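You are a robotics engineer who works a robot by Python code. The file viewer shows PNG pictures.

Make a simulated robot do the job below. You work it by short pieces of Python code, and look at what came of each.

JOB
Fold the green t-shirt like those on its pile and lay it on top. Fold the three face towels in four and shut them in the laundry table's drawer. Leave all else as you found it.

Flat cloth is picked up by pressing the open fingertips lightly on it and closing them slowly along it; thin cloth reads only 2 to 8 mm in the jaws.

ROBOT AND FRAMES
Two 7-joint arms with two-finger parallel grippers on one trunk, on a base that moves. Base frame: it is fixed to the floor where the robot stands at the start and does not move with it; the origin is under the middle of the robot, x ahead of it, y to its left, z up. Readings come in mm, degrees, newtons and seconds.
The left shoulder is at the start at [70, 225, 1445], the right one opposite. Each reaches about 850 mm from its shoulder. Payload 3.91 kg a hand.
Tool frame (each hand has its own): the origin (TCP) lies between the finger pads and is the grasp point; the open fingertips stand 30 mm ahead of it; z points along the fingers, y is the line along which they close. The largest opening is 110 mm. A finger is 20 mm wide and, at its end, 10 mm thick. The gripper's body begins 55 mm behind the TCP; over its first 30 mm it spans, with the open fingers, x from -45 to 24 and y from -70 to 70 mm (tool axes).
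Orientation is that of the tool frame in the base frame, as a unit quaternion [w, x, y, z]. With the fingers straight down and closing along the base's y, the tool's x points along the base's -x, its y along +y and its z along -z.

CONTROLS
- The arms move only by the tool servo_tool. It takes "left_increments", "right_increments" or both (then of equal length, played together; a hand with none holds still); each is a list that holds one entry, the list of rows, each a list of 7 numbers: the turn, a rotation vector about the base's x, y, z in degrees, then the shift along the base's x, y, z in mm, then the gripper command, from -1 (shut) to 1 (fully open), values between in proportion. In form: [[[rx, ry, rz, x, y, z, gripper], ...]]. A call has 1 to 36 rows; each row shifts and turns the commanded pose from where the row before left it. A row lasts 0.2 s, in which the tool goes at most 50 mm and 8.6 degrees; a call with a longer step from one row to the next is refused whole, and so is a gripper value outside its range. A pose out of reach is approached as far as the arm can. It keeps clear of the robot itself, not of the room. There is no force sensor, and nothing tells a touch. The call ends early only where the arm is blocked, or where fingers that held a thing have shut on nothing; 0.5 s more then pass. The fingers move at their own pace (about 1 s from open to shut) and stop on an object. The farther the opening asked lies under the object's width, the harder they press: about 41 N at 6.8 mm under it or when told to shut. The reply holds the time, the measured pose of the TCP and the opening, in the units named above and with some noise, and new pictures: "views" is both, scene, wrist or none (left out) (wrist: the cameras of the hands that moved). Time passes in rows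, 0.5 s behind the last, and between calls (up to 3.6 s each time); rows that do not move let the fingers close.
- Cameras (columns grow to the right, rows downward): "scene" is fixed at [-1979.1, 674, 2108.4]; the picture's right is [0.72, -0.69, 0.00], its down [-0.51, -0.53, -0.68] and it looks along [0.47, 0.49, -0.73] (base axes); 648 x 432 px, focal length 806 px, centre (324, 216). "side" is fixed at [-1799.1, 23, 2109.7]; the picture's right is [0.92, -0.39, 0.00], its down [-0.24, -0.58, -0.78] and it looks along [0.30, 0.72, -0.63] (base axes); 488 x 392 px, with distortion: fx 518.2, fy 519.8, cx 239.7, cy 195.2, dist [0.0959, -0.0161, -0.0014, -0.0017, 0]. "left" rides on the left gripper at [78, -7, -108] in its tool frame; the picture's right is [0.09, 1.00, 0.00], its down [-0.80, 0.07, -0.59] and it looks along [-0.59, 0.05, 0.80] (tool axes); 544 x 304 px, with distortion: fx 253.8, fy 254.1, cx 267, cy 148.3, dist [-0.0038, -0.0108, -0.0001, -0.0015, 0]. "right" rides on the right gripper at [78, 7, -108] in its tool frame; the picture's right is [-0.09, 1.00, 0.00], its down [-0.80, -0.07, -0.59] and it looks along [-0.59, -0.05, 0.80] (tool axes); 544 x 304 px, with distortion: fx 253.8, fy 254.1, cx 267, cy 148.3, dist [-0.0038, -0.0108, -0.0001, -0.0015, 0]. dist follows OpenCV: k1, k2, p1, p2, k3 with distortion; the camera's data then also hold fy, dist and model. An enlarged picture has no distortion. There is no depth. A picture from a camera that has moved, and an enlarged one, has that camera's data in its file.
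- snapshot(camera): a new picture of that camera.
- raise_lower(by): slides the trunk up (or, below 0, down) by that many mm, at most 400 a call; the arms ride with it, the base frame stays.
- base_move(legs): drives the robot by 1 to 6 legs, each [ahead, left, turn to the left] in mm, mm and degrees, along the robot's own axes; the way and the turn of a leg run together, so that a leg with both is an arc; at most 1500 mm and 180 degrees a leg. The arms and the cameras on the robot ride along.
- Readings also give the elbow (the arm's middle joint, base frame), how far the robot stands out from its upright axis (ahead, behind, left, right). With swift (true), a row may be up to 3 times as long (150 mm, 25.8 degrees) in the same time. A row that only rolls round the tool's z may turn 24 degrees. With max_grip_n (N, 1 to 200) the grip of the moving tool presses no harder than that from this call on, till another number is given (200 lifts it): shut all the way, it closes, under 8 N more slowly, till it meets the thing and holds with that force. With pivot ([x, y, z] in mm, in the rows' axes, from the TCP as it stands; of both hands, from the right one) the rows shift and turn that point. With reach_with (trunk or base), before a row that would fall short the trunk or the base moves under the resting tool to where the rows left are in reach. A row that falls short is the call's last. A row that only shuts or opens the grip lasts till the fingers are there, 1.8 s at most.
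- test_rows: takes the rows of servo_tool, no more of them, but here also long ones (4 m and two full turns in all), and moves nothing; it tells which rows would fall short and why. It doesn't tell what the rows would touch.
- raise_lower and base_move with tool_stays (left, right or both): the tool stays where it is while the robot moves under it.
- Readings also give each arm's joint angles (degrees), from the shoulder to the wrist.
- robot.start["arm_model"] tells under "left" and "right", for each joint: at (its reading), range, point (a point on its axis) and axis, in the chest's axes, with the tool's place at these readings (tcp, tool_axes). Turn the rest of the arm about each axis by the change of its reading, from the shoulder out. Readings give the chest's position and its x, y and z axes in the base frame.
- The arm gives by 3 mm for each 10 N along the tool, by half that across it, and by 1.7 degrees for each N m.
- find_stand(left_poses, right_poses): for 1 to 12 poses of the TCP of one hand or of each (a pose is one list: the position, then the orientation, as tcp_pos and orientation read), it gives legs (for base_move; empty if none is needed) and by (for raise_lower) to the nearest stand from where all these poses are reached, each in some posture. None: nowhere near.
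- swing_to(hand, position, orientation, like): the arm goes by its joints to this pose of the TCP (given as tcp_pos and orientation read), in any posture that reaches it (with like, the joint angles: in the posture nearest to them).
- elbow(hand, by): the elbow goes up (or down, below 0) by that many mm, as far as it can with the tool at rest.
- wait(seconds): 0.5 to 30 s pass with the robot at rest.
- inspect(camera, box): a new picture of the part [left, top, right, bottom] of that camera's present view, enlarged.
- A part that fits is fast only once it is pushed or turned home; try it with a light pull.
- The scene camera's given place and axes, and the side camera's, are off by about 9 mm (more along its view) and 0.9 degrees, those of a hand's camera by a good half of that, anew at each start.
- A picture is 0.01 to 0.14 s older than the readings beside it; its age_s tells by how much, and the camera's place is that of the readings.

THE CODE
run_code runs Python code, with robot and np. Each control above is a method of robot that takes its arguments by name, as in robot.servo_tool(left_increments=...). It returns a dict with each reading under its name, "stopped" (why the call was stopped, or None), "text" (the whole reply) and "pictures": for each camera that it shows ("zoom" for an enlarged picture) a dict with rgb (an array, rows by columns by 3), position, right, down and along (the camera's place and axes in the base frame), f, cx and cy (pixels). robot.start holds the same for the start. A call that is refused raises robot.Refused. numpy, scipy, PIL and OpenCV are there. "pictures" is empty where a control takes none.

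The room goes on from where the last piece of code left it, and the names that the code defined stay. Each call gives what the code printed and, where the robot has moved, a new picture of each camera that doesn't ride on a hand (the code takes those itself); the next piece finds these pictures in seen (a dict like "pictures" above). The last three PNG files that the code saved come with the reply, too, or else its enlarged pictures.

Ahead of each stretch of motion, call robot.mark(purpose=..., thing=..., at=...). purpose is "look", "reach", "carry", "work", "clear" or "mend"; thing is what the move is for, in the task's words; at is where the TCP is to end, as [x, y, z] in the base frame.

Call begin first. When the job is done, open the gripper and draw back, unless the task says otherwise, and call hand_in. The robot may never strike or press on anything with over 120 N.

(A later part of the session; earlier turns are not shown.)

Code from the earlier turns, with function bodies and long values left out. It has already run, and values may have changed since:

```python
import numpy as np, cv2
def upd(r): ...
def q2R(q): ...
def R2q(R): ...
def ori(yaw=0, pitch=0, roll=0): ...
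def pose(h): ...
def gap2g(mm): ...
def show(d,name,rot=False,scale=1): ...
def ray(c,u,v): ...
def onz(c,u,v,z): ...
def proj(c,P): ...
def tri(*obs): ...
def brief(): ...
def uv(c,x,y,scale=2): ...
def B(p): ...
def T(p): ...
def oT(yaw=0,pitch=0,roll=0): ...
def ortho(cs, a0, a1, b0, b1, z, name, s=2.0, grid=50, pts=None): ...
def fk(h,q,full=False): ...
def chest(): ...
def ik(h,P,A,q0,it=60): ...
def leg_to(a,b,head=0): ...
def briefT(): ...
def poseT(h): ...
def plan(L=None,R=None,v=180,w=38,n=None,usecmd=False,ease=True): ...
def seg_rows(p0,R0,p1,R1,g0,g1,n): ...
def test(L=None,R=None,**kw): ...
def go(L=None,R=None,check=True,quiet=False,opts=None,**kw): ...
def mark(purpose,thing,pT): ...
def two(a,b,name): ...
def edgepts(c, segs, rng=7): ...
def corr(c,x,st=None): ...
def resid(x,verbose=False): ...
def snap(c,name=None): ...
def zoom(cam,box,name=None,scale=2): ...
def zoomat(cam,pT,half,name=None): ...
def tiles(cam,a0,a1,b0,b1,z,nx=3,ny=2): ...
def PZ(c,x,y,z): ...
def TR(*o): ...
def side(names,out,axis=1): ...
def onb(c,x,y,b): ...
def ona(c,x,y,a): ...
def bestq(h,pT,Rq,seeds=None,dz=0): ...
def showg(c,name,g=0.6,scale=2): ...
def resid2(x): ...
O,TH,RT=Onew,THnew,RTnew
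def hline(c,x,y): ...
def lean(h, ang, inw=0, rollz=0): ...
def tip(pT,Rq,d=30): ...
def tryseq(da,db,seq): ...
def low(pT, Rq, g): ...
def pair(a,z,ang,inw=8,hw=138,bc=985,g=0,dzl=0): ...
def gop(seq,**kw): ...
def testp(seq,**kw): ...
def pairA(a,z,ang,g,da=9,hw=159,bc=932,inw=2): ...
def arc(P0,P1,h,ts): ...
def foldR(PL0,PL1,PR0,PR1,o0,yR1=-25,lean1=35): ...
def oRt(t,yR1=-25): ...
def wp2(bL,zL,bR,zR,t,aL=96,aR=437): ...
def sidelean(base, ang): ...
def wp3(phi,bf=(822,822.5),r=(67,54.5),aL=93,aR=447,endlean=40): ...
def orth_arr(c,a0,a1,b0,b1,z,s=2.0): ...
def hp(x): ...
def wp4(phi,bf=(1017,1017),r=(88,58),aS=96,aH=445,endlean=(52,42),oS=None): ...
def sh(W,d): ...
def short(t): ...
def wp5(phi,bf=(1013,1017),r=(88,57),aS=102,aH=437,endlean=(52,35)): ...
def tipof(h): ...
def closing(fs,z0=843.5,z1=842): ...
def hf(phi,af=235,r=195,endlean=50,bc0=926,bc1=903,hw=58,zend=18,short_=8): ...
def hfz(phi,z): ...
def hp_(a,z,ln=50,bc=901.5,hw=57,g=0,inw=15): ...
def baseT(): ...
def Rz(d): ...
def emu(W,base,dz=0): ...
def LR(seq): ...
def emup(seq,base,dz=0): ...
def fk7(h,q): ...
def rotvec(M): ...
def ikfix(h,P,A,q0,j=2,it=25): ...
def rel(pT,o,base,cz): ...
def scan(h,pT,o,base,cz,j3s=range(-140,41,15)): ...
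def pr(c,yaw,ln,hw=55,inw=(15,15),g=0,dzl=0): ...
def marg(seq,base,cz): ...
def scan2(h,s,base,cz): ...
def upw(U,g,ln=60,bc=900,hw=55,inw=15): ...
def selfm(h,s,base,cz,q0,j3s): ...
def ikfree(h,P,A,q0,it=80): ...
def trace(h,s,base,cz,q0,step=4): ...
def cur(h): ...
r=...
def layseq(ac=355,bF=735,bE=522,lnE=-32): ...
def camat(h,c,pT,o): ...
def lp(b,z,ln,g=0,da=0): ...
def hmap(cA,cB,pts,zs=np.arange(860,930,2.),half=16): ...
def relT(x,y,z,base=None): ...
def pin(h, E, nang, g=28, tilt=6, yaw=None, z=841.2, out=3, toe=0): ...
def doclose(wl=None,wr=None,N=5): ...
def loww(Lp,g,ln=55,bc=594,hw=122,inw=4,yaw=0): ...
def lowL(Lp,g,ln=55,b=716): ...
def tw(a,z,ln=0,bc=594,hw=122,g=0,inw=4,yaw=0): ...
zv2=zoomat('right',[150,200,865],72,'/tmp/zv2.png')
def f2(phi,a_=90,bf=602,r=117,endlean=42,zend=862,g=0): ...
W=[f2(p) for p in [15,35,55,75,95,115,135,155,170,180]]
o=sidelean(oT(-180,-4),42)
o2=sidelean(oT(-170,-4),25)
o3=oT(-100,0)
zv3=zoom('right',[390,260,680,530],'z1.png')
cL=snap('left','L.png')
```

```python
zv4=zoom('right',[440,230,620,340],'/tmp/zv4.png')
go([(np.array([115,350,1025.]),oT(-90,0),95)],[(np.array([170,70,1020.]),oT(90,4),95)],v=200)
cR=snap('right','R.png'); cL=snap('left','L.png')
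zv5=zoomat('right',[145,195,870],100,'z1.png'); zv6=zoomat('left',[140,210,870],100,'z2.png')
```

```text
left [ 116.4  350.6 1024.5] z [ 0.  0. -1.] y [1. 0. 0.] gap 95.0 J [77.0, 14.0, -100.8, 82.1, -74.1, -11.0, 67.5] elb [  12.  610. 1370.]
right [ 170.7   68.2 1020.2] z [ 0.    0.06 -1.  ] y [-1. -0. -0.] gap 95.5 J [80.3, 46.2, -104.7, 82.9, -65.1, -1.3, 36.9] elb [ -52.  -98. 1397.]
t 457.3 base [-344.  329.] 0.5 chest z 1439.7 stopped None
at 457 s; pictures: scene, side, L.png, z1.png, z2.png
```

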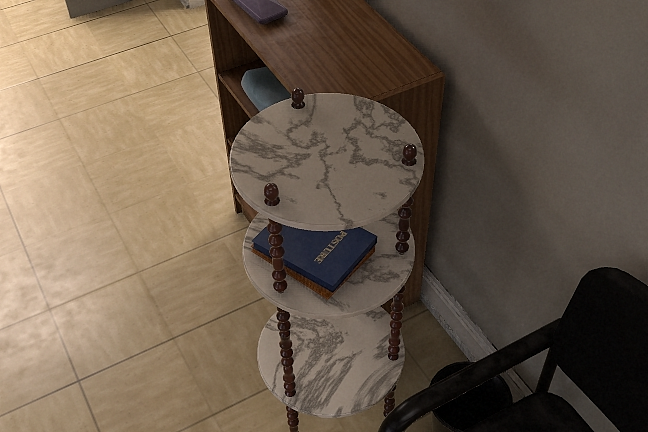

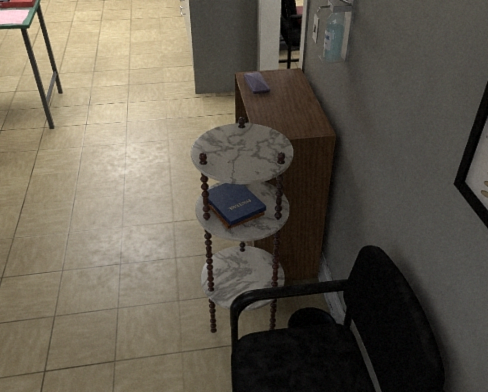

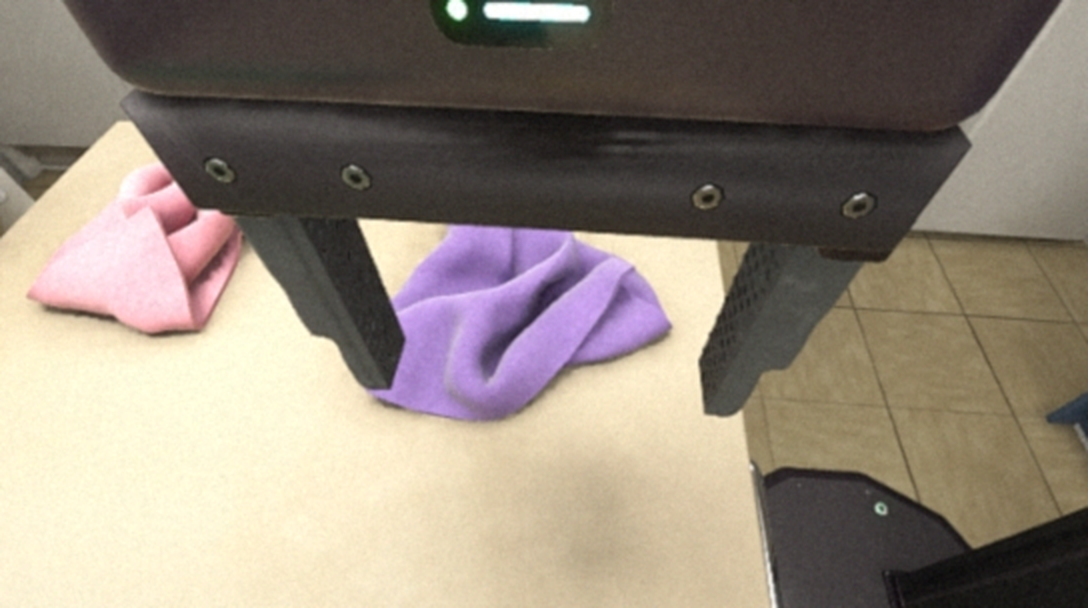

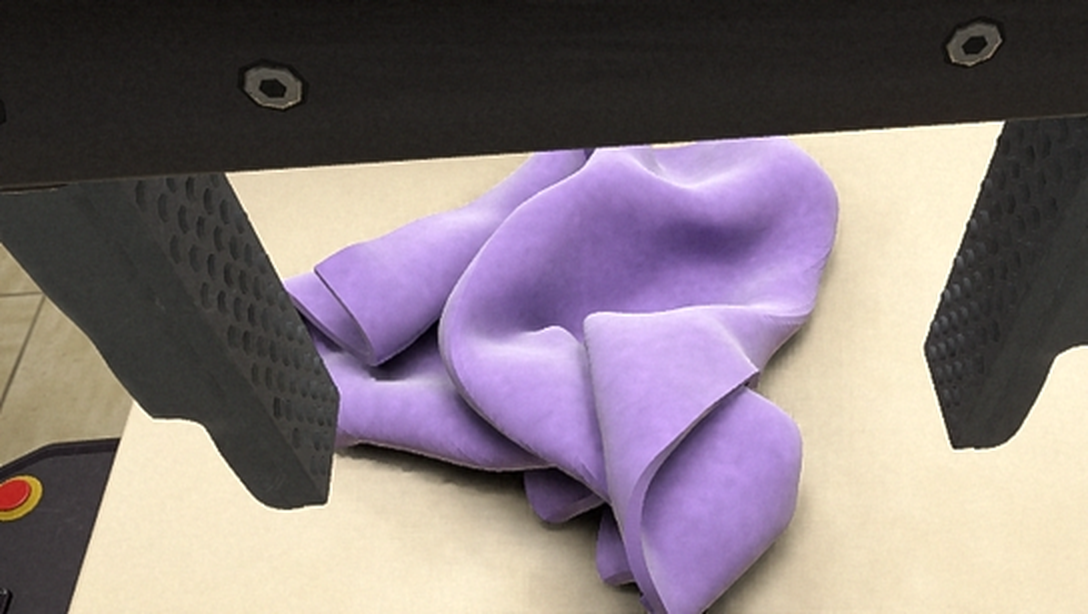

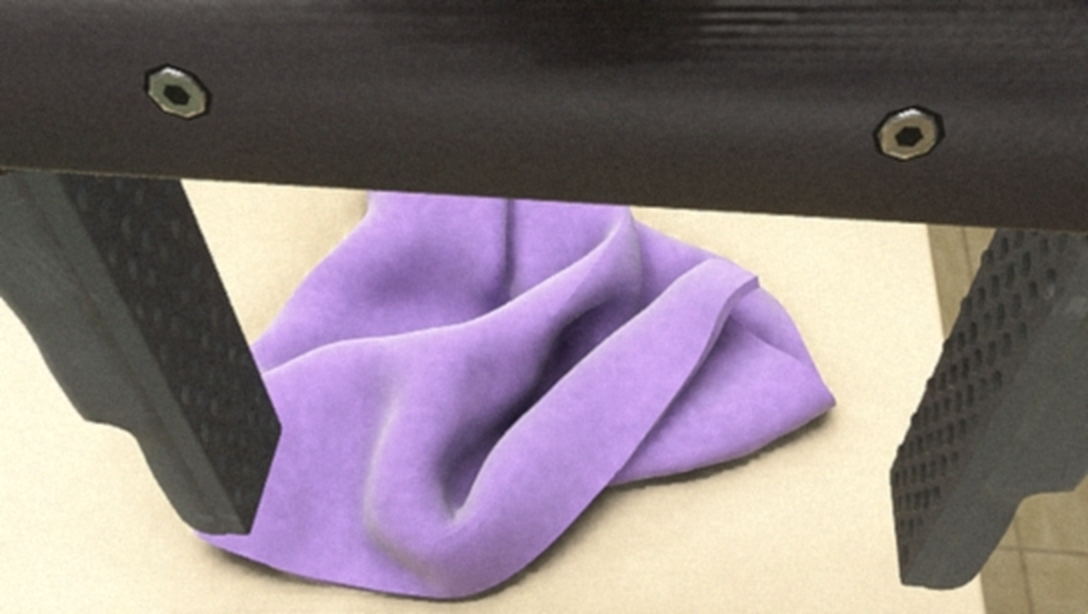

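```python
print('P2',TR((zv6,757,278),(zv5,316,268),(zv3,315,220)))
print('P2 edge1 fold',TR((zv5,372,365),(zv3,368,303)))
print('P2 edge2',TR((zv6,728,300),(zv5,352,246)), 'lower loop',TR((zv3,257,222),(zv6,833,402)))
print('P1',TR((zv5,759,370),(zv3,732,320),(zv2,832,424)))
print('P1 edge a',TR((zv5,645,480),(zv3,637,445)),'end',TR((zv3,662,570),(cR,0,0)) if 0 else '', 'edge b',TR((zv5,715,318),(zv3,690,257)),'root',TR((zv5,590,315),(zv3,570,260)))
z1=zoomat('right',[190,150,875],50,'z1.png'); z2=zoomat('left',[80,215,875],40,'z2.png'); z3=zoomat('right',[80,205,875],40,'z3.png')
```

```text
P2 (array([ 73.6, 204.9, 885.7]), [0.3, 0.2, 0.3])
P2 edge1 fold (array([ 87.1, 185.9, 858.3]), [0.5, 0.5])
P2 edge2 (array([ 83.2, 214.5, 885. ]), [0.3, 0.3]) lower loop (array([ 45.1, 227. , 852.4]), [0.1, 0.1])
P1 (array([209.7, 159. , 876.3]), [0.1, 0.3, 0.2])
P1 edge a (array([171.8, 112.6, 896.8]), [0.4, 0.4]) end  edge b (array([201.1, 191.5, 862.7]), [0.5, 0.5]) root (array([158.9, 190.1, 870.4]), [0.2, 0.2])
at 457 s; pictures: z1.png, z2.png, z3.png
```

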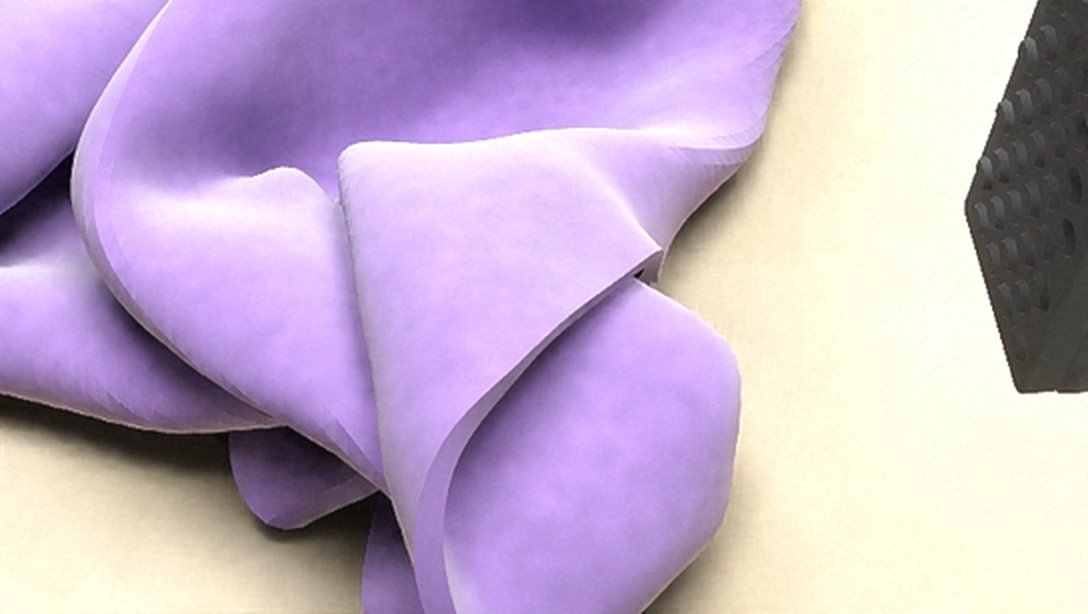

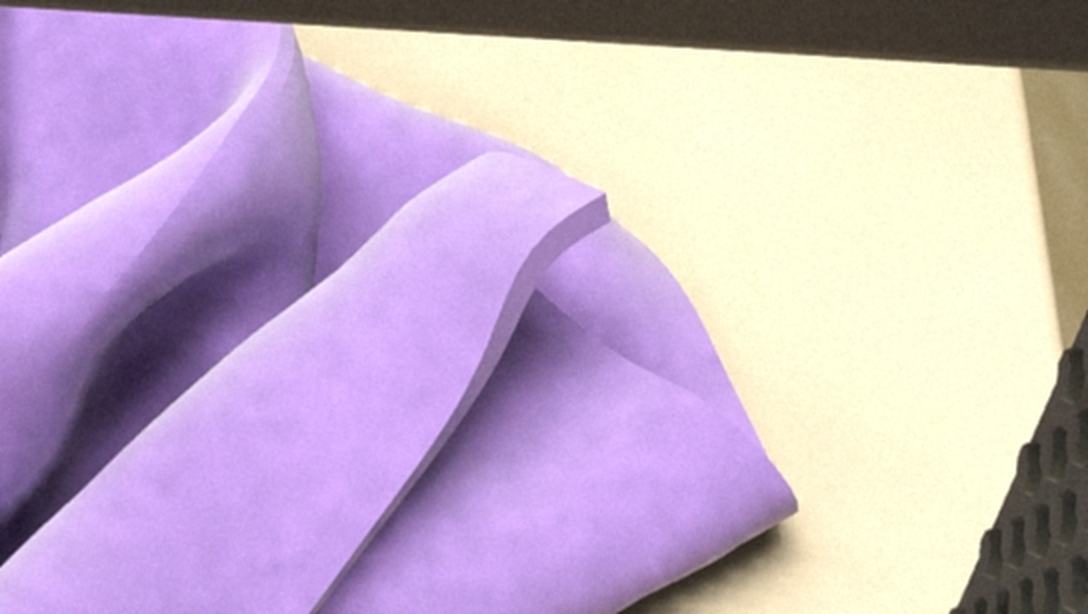

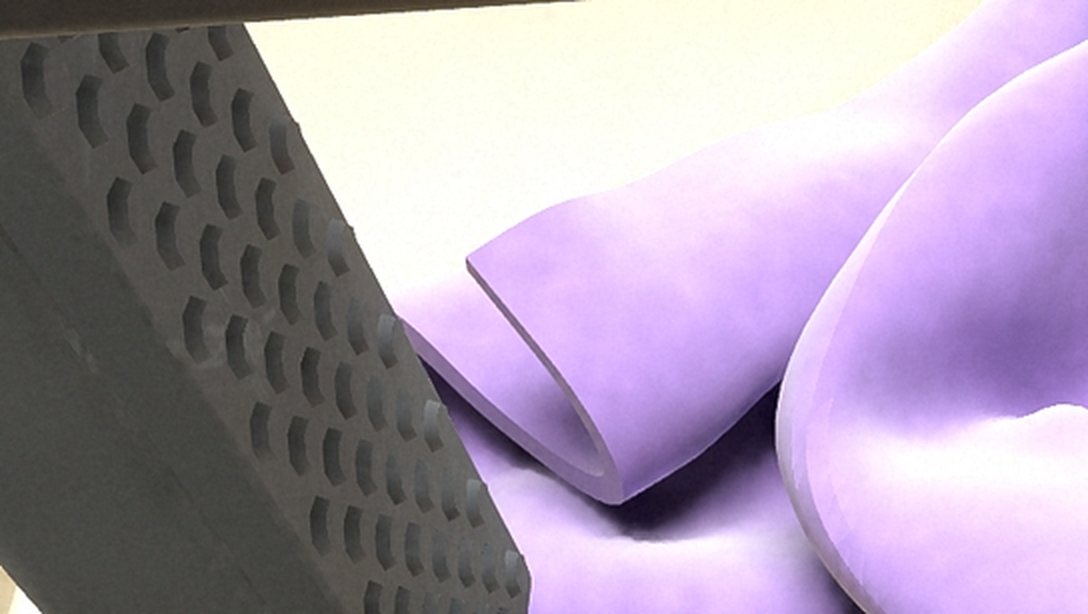

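```python
import inspect as _i
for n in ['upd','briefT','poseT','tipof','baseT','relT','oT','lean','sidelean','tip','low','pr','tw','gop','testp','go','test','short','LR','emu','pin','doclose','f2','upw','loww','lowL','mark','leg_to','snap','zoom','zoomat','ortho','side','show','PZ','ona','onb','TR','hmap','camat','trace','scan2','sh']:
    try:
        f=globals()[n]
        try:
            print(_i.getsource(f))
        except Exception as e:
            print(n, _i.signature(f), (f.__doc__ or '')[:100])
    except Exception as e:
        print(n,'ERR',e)
briefT()
```

```text
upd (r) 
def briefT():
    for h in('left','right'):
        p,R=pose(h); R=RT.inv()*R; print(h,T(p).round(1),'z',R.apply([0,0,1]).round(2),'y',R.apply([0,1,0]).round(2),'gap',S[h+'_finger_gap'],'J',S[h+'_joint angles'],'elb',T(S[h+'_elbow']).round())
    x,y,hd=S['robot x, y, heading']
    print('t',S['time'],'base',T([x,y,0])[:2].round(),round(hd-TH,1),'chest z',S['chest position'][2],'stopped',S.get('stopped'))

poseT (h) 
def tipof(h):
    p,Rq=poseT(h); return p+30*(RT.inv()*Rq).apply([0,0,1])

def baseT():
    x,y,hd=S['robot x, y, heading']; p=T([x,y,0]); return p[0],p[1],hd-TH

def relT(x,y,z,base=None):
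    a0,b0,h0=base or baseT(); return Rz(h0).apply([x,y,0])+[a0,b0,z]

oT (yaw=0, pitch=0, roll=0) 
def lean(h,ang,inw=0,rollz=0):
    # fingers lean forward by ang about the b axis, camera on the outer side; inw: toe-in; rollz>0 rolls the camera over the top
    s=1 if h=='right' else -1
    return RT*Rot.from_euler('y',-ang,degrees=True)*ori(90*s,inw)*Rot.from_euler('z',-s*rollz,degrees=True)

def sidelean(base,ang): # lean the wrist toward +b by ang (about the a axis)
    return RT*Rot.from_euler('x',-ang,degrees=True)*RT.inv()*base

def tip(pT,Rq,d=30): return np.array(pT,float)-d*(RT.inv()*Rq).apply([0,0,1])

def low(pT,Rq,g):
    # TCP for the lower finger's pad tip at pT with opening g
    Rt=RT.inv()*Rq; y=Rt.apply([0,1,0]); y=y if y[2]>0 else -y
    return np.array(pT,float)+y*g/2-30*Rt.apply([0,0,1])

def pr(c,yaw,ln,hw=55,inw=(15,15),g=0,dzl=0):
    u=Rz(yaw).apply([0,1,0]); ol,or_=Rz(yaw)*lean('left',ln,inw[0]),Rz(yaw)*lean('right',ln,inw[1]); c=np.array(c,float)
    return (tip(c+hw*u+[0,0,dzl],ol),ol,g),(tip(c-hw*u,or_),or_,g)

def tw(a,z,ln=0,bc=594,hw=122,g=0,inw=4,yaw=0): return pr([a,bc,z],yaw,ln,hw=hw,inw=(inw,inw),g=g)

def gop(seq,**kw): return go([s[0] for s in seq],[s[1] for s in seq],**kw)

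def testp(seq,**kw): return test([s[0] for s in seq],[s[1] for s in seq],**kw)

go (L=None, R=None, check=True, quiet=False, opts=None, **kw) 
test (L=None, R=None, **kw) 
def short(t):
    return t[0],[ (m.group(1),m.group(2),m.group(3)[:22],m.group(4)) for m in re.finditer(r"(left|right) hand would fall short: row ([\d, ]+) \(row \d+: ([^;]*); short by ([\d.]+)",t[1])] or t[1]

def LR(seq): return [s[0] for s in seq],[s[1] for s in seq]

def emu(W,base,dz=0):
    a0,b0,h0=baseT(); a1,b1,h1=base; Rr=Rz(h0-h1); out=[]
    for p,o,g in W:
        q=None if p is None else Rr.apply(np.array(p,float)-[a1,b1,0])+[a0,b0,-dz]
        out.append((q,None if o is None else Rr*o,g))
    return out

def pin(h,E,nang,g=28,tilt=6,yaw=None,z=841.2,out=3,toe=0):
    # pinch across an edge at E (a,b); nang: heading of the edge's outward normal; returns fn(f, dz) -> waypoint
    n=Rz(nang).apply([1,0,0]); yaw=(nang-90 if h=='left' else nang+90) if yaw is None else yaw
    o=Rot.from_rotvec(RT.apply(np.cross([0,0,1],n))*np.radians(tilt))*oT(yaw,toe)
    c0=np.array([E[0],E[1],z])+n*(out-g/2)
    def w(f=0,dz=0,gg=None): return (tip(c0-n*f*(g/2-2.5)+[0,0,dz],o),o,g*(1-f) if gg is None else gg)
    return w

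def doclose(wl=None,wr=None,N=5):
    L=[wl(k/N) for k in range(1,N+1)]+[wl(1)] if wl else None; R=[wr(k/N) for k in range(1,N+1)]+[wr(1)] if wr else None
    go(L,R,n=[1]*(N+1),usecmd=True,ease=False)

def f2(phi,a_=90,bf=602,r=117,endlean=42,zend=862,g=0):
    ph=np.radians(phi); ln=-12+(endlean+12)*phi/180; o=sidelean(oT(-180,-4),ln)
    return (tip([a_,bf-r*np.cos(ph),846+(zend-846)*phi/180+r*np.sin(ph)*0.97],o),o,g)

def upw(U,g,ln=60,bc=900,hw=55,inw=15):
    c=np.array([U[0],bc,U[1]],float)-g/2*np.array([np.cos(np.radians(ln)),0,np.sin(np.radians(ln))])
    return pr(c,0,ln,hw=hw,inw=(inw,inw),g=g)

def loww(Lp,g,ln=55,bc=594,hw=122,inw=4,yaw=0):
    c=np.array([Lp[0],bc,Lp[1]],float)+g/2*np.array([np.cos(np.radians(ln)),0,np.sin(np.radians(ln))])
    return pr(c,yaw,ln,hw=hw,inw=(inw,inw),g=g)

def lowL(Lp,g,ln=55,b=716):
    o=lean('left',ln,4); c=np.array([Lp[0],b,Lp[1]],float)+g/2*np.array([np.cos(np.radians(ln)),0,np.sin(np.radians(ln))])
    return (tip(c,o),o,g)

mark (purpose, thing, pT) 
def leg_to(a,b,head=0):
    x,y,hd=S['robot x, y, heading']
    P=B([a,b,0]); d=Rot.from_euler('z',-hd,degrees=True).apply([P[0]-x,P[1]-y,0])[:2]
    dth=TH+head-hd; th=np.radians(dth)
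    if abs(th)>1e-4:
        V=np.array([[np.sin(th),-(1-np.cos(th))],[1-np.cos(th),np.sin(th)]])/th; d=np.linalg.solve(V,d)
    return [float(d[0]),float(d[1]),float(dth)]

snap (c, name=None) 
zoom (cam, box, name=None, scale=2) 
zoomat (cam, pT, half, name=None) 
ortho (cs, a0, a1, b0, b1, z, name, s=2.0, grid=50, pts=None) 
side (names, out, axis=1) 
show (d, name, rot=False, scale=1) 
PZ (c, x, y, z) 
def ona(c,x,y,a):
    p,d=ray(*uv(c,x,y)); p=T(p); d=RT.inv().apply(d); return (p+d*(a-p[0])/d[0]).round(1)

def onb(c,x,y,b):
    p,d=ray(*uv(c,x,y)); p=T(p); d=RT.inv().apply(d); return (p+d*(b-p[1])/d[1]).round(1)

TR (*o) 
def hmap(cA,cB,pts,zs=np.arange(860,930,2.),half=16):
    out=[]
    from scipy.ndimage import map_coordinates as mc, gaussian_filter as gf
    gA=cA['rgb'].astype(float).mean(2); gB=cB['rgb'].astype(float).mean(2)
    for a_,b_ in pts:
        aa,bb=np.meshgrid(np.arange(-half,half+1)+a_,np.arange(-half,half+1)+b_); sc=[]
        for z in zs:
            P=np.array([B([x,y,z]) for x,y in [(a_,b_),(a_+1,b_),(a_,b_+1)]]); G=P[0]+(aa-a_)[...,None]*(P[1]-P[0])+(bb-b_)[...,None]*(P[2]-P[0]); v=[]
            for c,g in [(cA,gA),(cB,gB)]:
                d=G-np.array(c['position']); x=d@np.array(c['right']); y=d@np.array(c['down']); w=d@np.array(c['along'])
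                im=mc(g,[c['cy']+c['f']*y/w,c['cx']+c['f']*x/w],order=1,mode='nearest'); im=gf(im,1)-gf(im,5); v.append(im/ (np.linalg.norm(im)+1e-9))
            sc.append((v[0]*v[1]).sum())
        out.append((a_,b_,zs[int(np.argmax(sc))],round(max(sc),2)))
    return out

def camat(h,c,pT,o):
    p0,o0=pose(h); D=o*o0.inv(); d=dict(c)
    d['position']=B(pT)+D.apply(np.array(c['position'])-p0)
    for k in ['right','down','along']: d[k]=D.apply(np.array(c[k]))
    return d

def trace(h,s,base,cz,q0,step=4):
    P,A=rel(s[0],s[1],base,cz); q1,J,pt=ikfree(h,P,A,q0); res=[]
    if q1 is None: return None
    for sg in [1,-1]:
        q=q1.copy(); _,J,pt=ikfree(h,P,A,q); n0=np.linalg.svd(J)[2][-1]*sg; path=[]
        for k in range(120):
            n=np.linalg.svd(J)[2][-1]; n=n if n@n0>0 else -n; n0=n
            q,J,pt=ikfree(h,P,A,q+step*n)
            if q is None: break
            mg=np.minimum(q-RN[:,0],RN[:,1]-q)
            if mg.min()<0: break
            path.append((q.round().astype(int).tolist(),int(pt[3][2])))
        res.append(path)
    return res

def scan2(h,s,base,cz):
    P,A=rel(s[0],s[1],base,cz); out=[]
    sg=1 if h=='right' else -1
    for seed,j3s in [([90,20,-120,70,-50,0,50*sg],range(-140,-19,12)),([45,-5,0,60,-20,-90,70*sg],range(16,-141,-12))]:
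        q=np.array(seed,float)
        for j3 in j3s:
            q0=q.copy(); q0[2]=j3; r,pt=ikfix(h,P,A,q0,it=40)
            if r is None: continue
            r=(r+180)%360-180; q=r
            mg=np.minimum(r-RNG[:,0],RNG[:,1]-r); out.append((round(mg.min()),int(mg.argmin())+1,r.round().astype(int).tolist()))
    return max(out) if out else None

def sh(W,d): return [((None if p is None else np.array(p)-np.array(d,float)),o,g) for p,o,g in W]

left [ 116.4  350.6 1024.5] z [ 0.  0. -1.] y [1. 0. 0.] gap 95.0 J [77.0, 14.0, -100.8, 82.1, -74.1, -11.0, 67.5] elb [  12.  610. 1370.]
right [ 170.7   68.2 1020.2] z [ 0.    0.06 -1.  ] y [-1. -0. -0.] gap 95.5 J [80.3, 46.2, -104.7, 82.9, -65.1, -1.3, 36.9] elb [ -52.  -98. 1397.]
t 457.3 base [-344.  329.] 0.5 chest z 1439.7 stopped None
at 457 s; pictures: none, as the robot has not moved
```

```python
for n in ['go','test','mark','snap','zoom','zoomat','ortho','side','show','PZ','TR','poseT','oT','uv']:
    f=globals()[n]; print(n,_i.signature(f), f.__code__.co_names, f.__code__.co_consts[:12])
r=snap('left','sl'); r2=snap('right','sr')
print(type(r), list(r.keys()) if isinstance(r,dict) else r)
```

```text
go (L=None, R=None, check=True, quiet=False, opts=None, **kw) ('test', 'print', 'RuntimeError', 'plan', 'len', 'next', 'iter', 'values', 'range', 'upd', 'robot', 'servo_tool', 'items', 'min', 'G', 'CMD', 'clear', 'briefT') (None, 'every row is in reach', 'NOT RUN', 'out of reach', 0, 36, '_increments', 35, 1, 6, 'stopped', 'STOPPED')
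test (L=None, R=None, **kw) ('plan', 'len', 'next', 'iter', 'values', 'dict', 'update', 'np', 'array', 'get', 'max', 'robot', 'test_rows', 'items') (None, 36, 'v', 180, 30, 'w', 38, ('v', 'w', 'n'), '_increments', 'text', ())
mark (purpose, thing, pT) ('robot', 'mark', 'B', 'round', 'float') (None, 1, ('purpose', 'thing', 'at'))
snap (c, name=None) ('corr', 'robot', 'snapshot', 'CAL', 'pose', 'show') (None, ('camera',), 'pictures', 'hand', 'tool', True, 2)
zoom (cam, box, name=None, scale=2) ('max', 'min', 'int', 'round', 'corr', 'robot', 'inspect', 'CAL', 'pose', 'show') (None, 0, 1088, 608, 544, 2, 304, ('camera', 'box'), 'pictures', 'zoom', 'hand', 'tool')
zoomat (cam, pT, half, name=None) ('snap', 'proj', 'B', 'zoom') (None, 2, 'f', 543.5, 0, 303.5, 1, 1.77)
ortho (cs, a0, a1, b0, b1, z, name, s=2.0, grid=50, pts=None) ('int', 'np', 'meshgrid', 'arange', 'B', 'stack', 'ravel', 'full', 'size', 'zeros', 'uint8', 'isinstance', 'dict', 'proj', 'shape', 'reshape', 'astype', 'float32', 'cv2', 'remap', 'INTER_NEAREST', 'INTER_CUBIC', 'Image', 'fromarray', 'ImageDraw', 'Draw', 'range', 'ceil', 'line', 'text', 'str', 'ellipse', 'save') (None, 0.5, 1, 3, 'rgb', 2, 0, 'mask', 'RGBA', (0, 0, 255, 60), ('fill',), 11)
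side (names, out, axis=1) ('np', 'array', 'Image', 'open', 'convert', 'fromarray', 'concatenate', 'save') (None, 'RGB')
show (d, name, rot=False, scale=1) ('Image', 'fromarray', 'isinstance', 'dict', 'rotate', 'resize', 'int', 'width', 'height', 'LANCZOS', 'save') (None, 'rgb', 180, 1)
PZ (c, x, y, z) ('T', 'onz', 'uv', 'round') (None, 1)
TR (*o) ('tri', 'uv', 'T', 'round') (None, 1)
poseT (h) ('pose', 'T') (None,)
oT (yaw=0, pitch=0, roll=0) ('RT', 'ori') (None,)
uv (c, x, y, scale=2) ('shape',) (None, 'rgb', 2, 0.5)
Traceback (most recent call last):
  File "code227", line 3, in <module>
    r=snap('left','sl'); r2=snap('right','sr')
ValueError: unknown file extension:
at 457 s; pictures: none, as the robot has not moved
```

```python
cl=snap('left','sl.png'); cr=snap('right','sr.png')
print(list(cl.keys()))
```

```text
['position', 'right', 'down', 'along', 'f', 'cx', 'cy', 'fy', 'dist', 'model', 'age_s', 'rgb', 'hand', 'tool']
at 457 s; pictures: sl.png, sr.png
```

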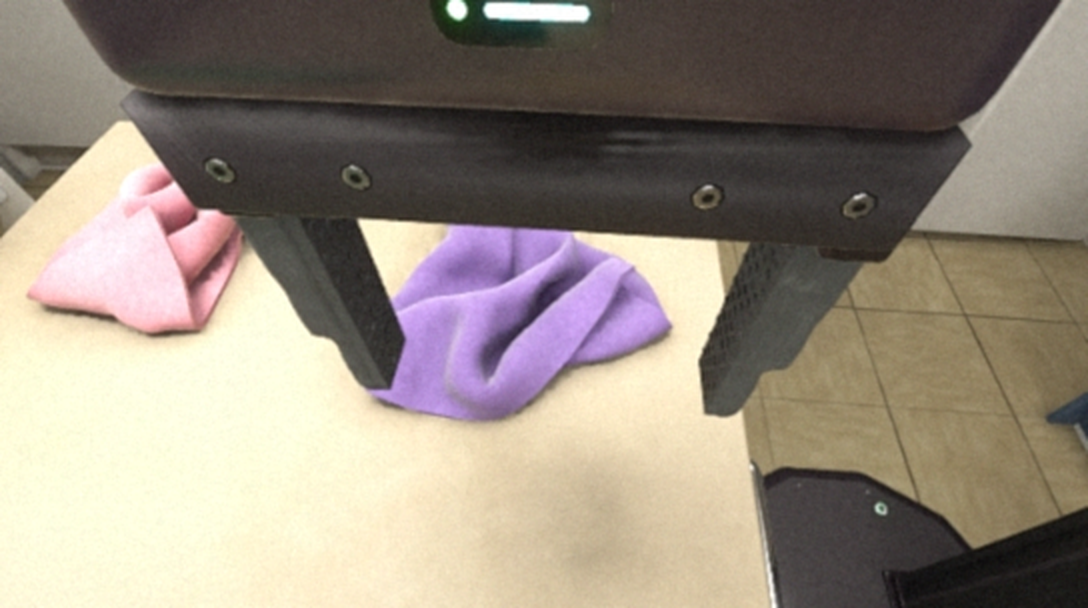

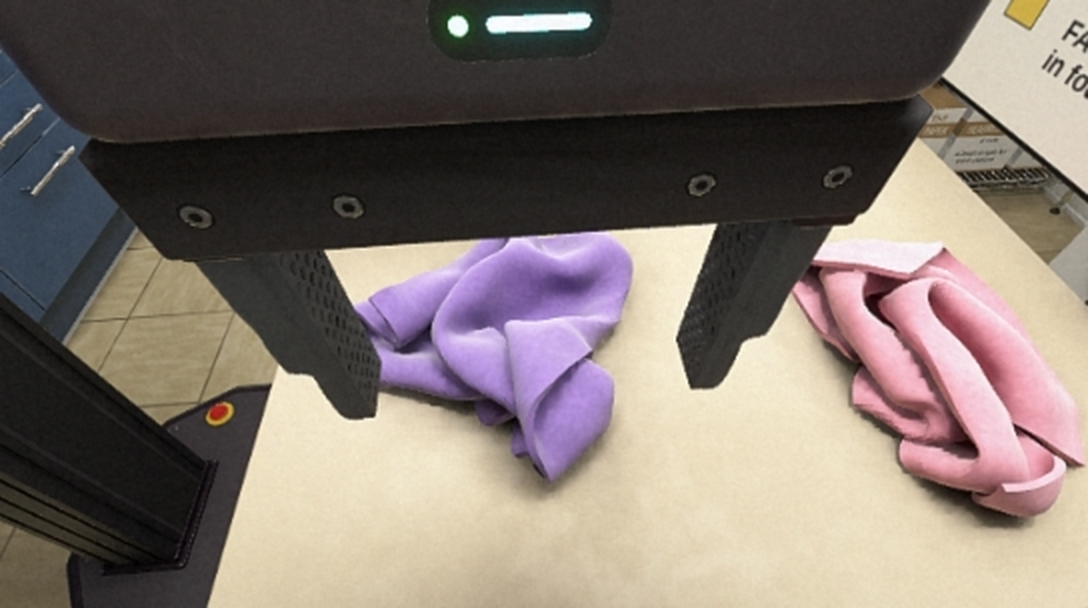

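```python
P2=np.array([73.6,204.9,885.7])
zl=zoomat('left',[90,215,870],150,'zl.png'); zr=zoomat('right',[90,205,870],150,'zr.png')
def px(c,pT):
    q=proj(c,B(pT)); q=np.array(q).ravel(); h,w=c['rgb'].shape[:2]
    return ((w-q[0]-0.5)*2).round(), ((h-q[1]-0.5)*2).round()
print(px(zl,P2),px(zr,P2), zl['rgb'].shape)
```

```text
(np.float64(580.0), np.float64(273.0)) (np.float64(514.0), np.float64(290.0)) (307, 544, 3)
at 457 s; pictures: zl.png, zr.png
```

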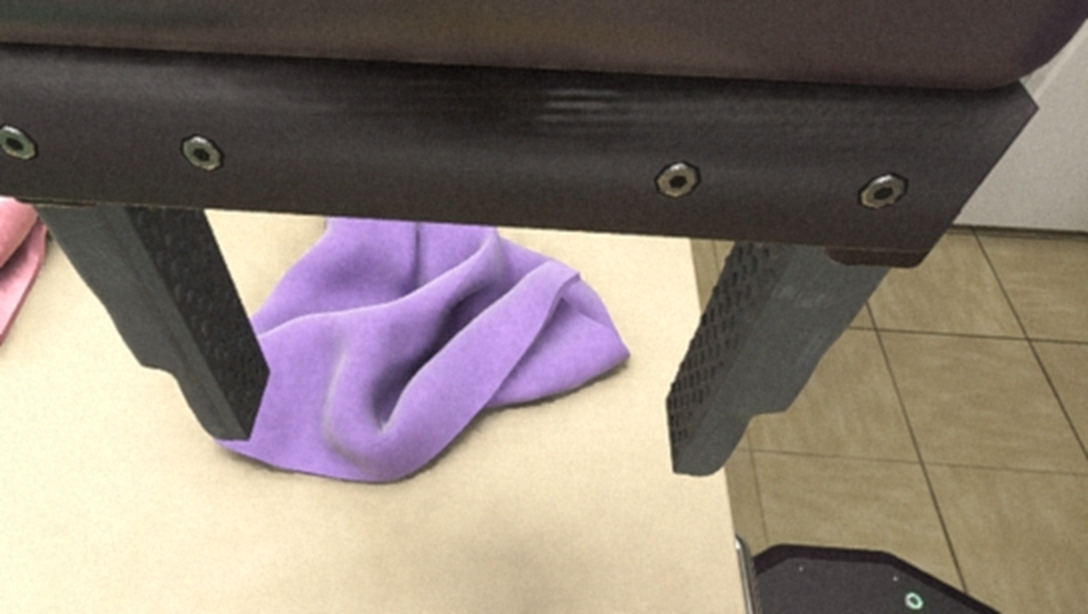

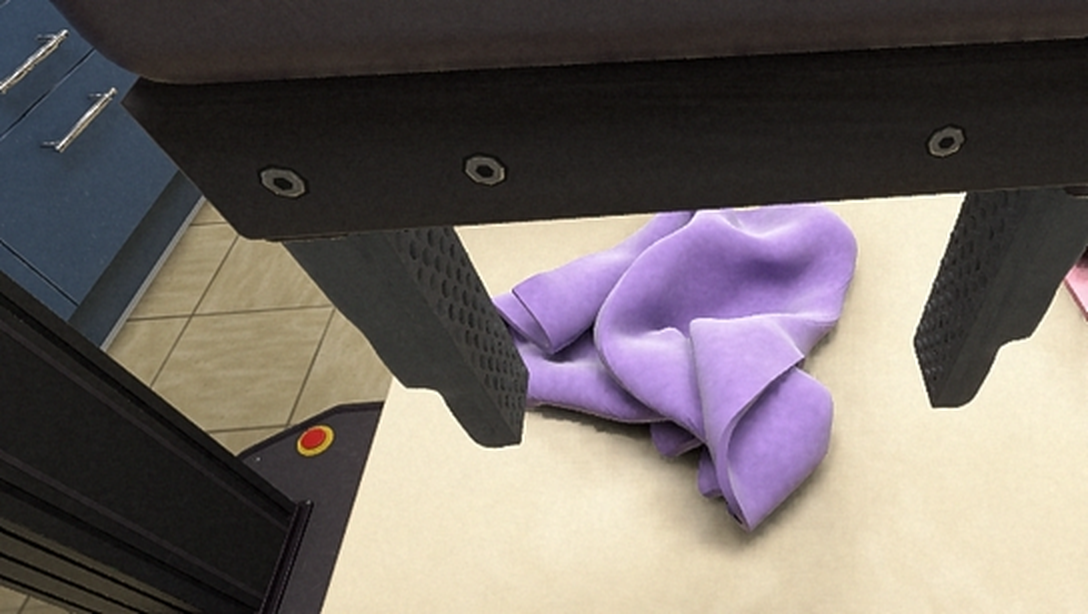

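```python
zl=zoomat('left',[85,210,870],70,'zl.png'); zr=zoomat('right',[85,200,870],70,'zr.png')
print(px(zl,P2),px(zr,P2))
```

```text
(np.float64(605.0), np.float64(251.0)) (np.float64(484.0), np.float64(250.0))
at 457 s; pictures: zl.png, zr.png
```

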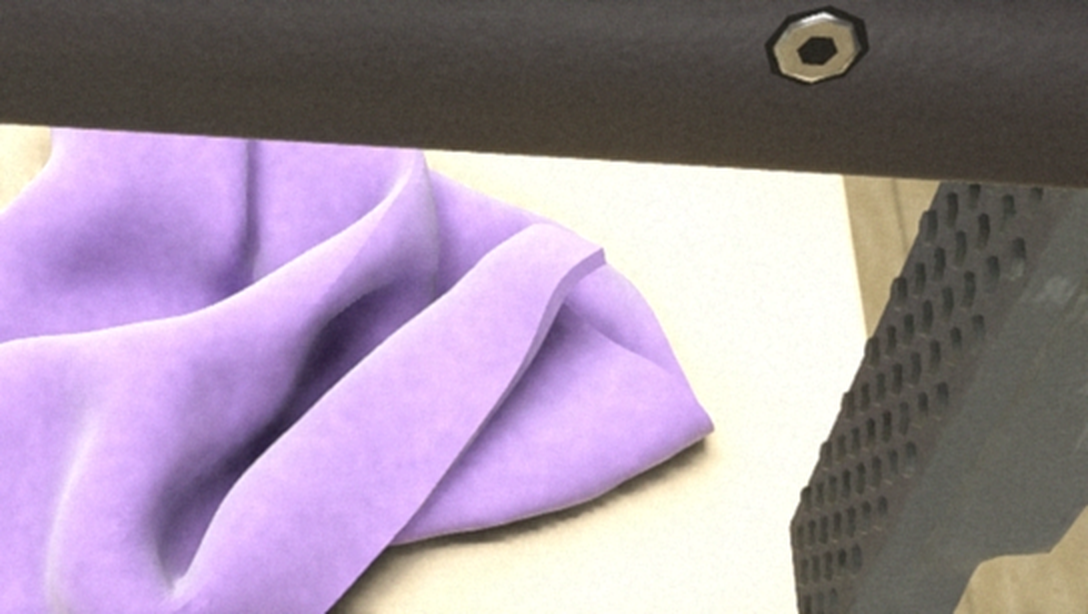

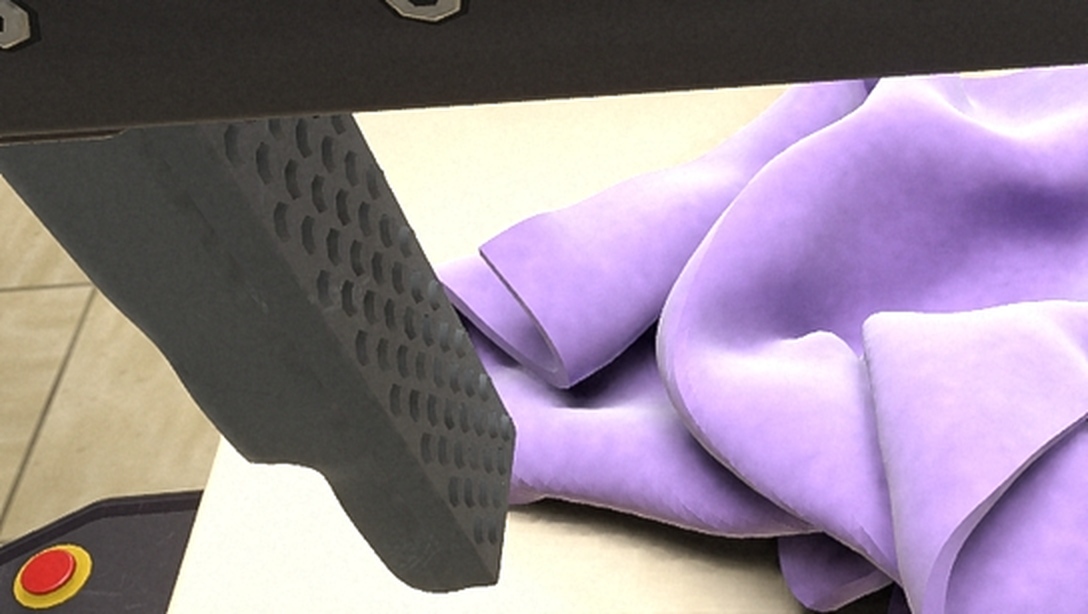

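```python
def best(cA,pa,cB,curve):
    # point pa in cA matched to the polyline in cB by least ray miss
    cv=np.array(curve,float); pts=np.concatenate([np.linspace(cv[i],cv[i+1],25) for i in range(len(cv)-1)])
    p1,d1=ray(*uv(cA,*pa)); out=[]
    for q in pts:
        p2,d2=ray(*uv(cB,*q)); n=np.cross(d1,d2); n/=np.linalg.norm(n); A=np.stack([d1,-d2,n],1); t=np.linalg.solve(A,p2-p1)
        out.append((abs(t[2]),q.round(),T(p1+t[0]*d1).round(1)))
    return min(out,key=lambda x:x[0])
print(TR((zl,603,249),(zr,481,248)))
e1R=[(481,248),(510,283),(535,315),(555,350),(566,385)]
for p in [(585,242),(560,232),(535,225)]: print('e1',best(zl,p,zr,e1R))
e2R=[(481,248),(510,230),(540,213),(575,205),(620,182),(680,167),(720,145),(760,105)]
for p in [(575,265),(552,300),(530,350),(500,400)]: print('e2',best(zl,p,zr,e2R))
bR=[(810,530),(740,480),(690,430),(662,370),(658,320),(680,270),(720,215),(780,150),(850,110)]
for p in [(420,152),(405,175),(380,205),(330,240),(270,280)]: print('bump',best(zl,p,zr,bR))
print(TR((zl,712,430),(zr,440,275)))
print(hmap(zl,zr,[(70,215),(65,220),(75,225),(60,210),(95,200),(100,195),(105,190),(95,215),(105,215)],zs=np.arange(845,905,1.5),half=8))
```

```text
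(array([ 73.7, 204.8, 886.4]), [0.3, 0.3])
e1 (np.float64(0.04366786891357621), array([502., 273.]), array([ 77.6, 200.1, 883. ]))
e1 (np.float64(0.04185420583164406), array([527., 304.]), array([ 82.8, 193.8, 878.9]))
e1 (np.float64(0.06136443562814354), array([554., 349.]), array([ 88.1, 186. , 872.3]))
e2 (np.float64(0.03608575295022813), array([515., 227.]), array([ 80.2, 210.4, 886.6]))
e2 (np.float64(0.013374723845650825), array([543., 212.]), array([ 84.8, 217.9, 883.1]))
e2 (np.float64(0.1526136235028434), array([571., 206.]), array([ 88.8, 226.4, 875.8]))
e2 (np.float64(0.13781769165526375), array([605., 190.]), array([ 94.6, 236.5, 870.4]))
bump (np.float64(0.006071012388114654), array([677., 402.]), array([116.7, 166.7, 874.9]))
bump (np.float64(0.078898284503337), array([702., 442.]), array([120.4, 163.7, 863.6]))
bump (np.float64(0.0834764335626285), array([740., 480.]), array([126.8, 161.9, 850.2]))
bump (np.float64(0.08246980560645288), array([750., 182.]), array([133.8, 213.3, 893. ]))
bump (np.float64(0.11923567483618464), array([800., 138.]), array([145.3, 226.1, 893.5]))
(array([ 47.8, 228.7, 852.3]), [2.8, 2.8])
[(70, 215, np.float64(885.5), np.float64(0.65)), (65, 220, np.float64(858.5), np.float64(0.51)), (75, 225, np.float64(873.5), np.float64(0.45)), (60, 210, np.float64(855.5), np.float64(0.42)), (95, 200, np.float64(903.5), np.float64(0.56)), (100, 195, np.float64(864.5), np.float64(0.74)), (105, 190, np.float64(900.5), np.float64(0.46)), (95, 215, np.float64(891.5), np.float64(0.17)), (105, 215, np.float64(879.5), np.float64(0.57))]
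at 457 s; pictures: none, as the robot has not moved
```

```python
oP=lean('right',35,-18)
Rt=RT.inv()*oP; print(Rt.apply([0,0,1]).round(2),Rt.apply([0,1,0]).round(2))
def lowR(Lp,g,o=None):
    o=oP if o is None else o
    return (low(Lp,o,g),o,g)
Wr=[lowR((45,203,925),34),lowR((62,206,878),30),lowR((86,206,869),28)]
print(short(test(None,Wr)))
for ln,z in [(15,1290),(25,1290),(35,1290),(25,1260)]:
    o=lean('right',ln,10)
    W2=Wr+[(tip((100,215,950),oP),oP,0),(tip((150,250,1150),o),o,0),(tip((150,250,z),o),o,0)]
    print(ln,z,short(test(None,W2)))
oL=sidelean(oT(-90),45); print((RT.inv()*oL).apply([0,0,1]).round(2))
for ang in [45,60,75]:
    oL=sidelean(oT(-90),ang)
    print(ang,short(test([(np.array([150,430,1080.]),oL,95),(np.array([150,300,1020.]),oL,40)],None)))
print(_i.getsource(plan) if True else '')
```

```text
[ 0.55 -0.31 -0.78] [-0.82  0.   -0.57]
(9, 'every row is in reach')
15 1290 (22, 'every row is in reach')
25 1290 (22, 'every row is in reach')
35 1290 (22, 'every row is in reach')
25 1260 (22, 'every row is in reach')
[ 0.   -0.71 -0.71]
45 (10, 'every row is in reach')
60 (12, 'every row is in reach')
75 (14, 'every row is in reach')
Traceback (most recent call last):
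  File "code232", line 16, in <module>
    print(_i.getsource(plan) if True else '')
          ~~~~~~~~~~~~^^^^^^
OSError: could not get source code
at 457 s; pictures: scene, side
```

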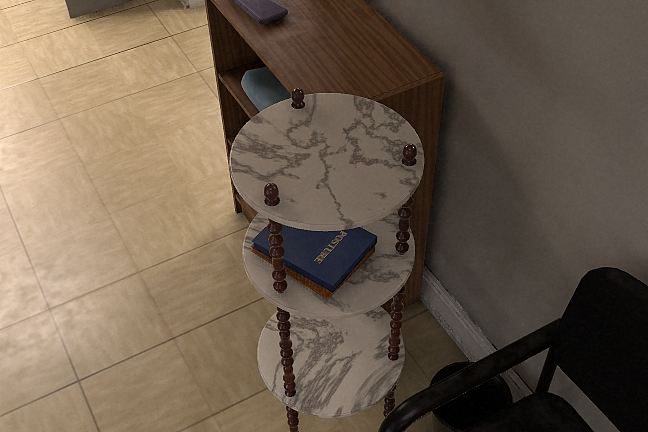

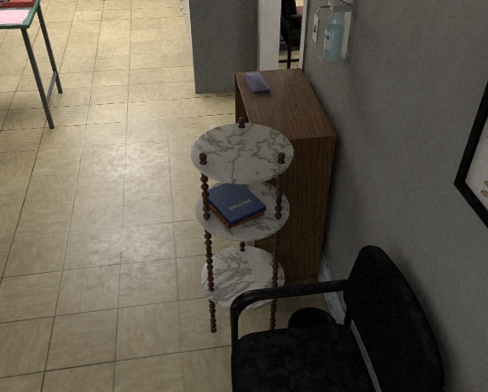

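```python
mark('reach','purple face towel',Wr[2][0])
oL=sidelean(oT(-90),45)
go([(np.array([140,410,1060.]),oL,95),(np.array([140,430,1070.]),oL,95)],Wr[:2])
zl=zoomat('left',[80,206,878],60,'zl.png'); zr=zoomat('right',[80,206,878],70,'zr.png')
print(px(zl,P2),px(zr,P2))
```

```text
left [ 139.   430.6 1070.3] z [ 0.   -0.71 -0.7 ] y [ 1. -0.  0.] gap 95.0 J [65.2, 51.1, -87.9, 93.3, -44.8, 19.1, 39.6] elb [ -92.  775. 1355.]
right [ 57.7 217.4 910.8] z [ 0.54 -0.31 -0.78] y [-0.82  0.   -0.57] gap 29.8 J [68.0, 5.7, -130.7, 88.2, -70.6, -54.8, 104.4] elb [   3.   91. 1316.]
t 460.7 base [-344.  329.] 0.5 chest z 1439.7 stopped None
(np.float64(584.0), np.float64(273.0)) (np.float64(546.0), np.float64(302.0))
at 461 s; pictures: scene, side, zl.png, zr.png
```

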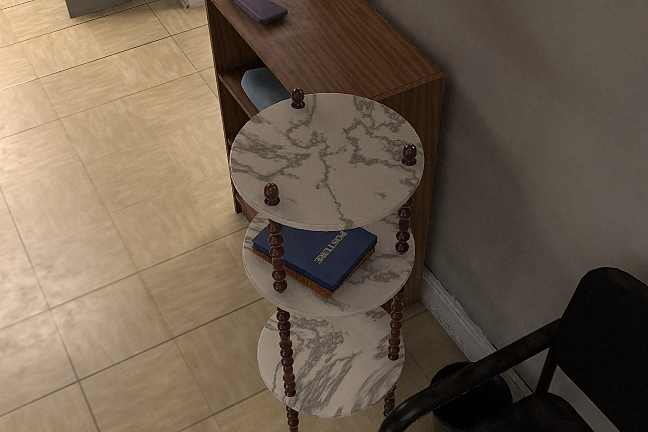

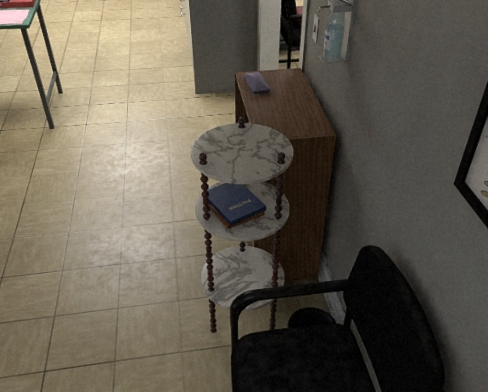

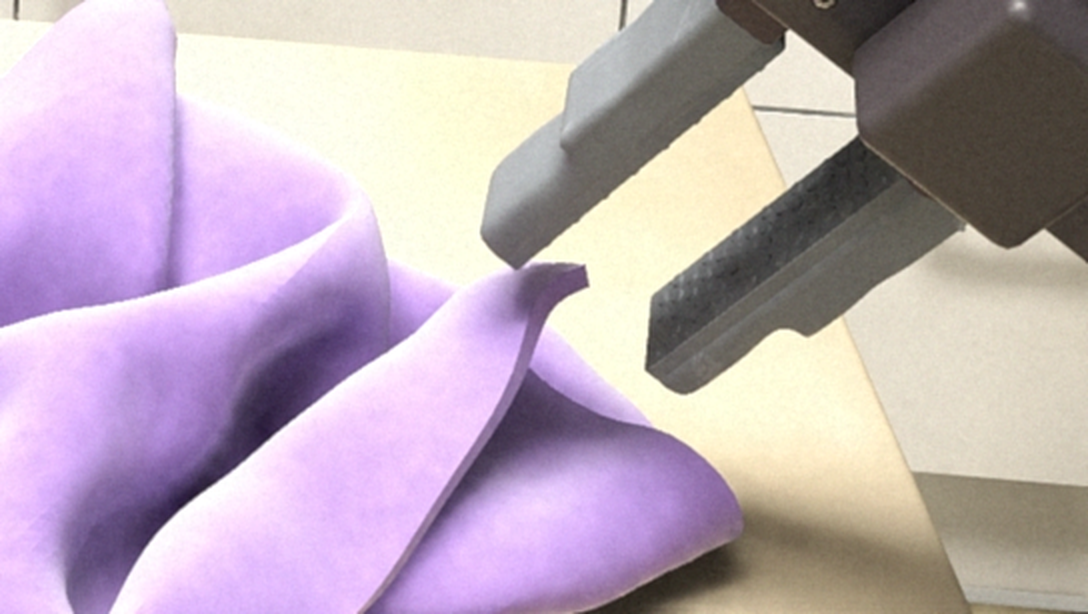

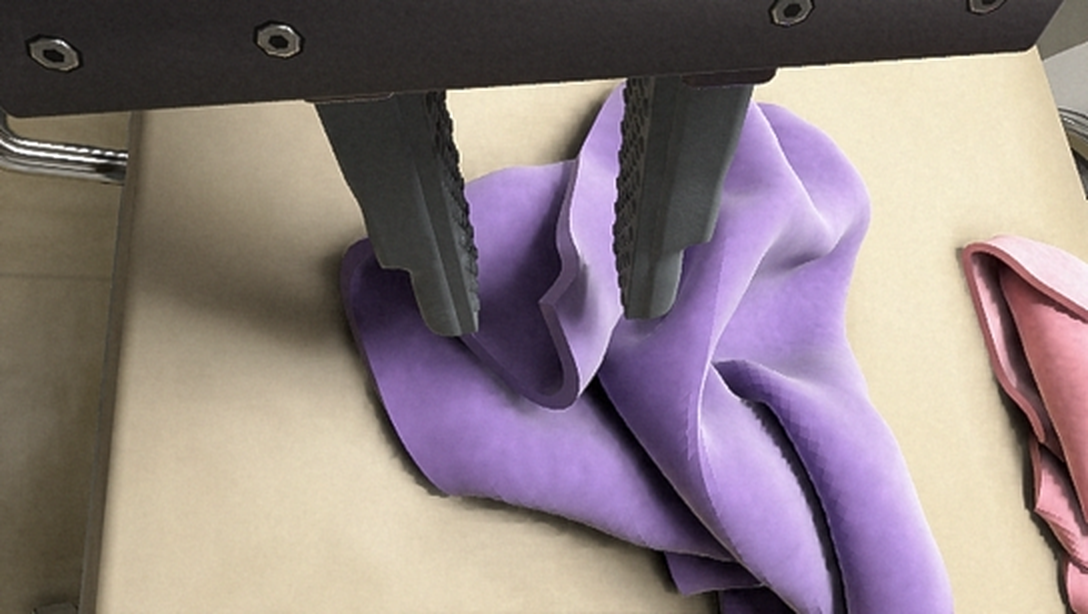

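```python
go(None,[lowR((86,206,869),28)],v=60,usecmd=True)
Rr=[lowR((86+0.3*k,206,869+0.3*k),28*(1-k/5)) for k in range(1,6)]; Rr.append(Rr[-1])
go(None,Rr,n=[1]*6,usecmd=True,ease=False)
zl=zoomat('left',[80,206,878],60,'zl.png'); zr=zoomat('right',[80,206,878],70,'zr.png')
```

```text
left [ 139.   430.6 1070.2] z [ 0.   -0.71 -0.7 ] y [ 1. -0.  0.] gap 95.0 J [65.1, 51.0, -88.0, 93.2, -44.7, 19.1, 39.5] elb [ -92.  775. 1355.]
right [ 80.9 216.7 900.5] z [ 0.54 -0.31 -0.78] y [-0.82  0.   -0.57] gap 29.8 J [66.2, 8.2, -127.9, 83.7, -64.3, -55.7, 93.9] elb [  -2.   78. 1309.]
t 462.2 base [-344.  329.] 0.5 chest z 1440.8 stopped None
left [ 139.   430.6 1070.3] z [ 0.   -0.71 -0.7 ] y [ 1. -0.  0.] gap 95.0 J [65.1, 51.0, -88.0, 93.2, -44.7, 19.1, 39.5] elb [ -92.  775. 1356.]
right [ 70.7 216.4 894.4] z [ 0.54 -0.31 -0.78] y [-0.82  0.   -0.57] gap 2.8 J [65.0, 8.2, -128.2, 83.9, -64.3, -56.8, 94.5] elb [  -5.   79. 1303.]
t 463.6 base [-344.  329.] 0.5 chest z 1440.8 stopped None
at 464 s; pictures: scene, side, zl.png, zr.png
```

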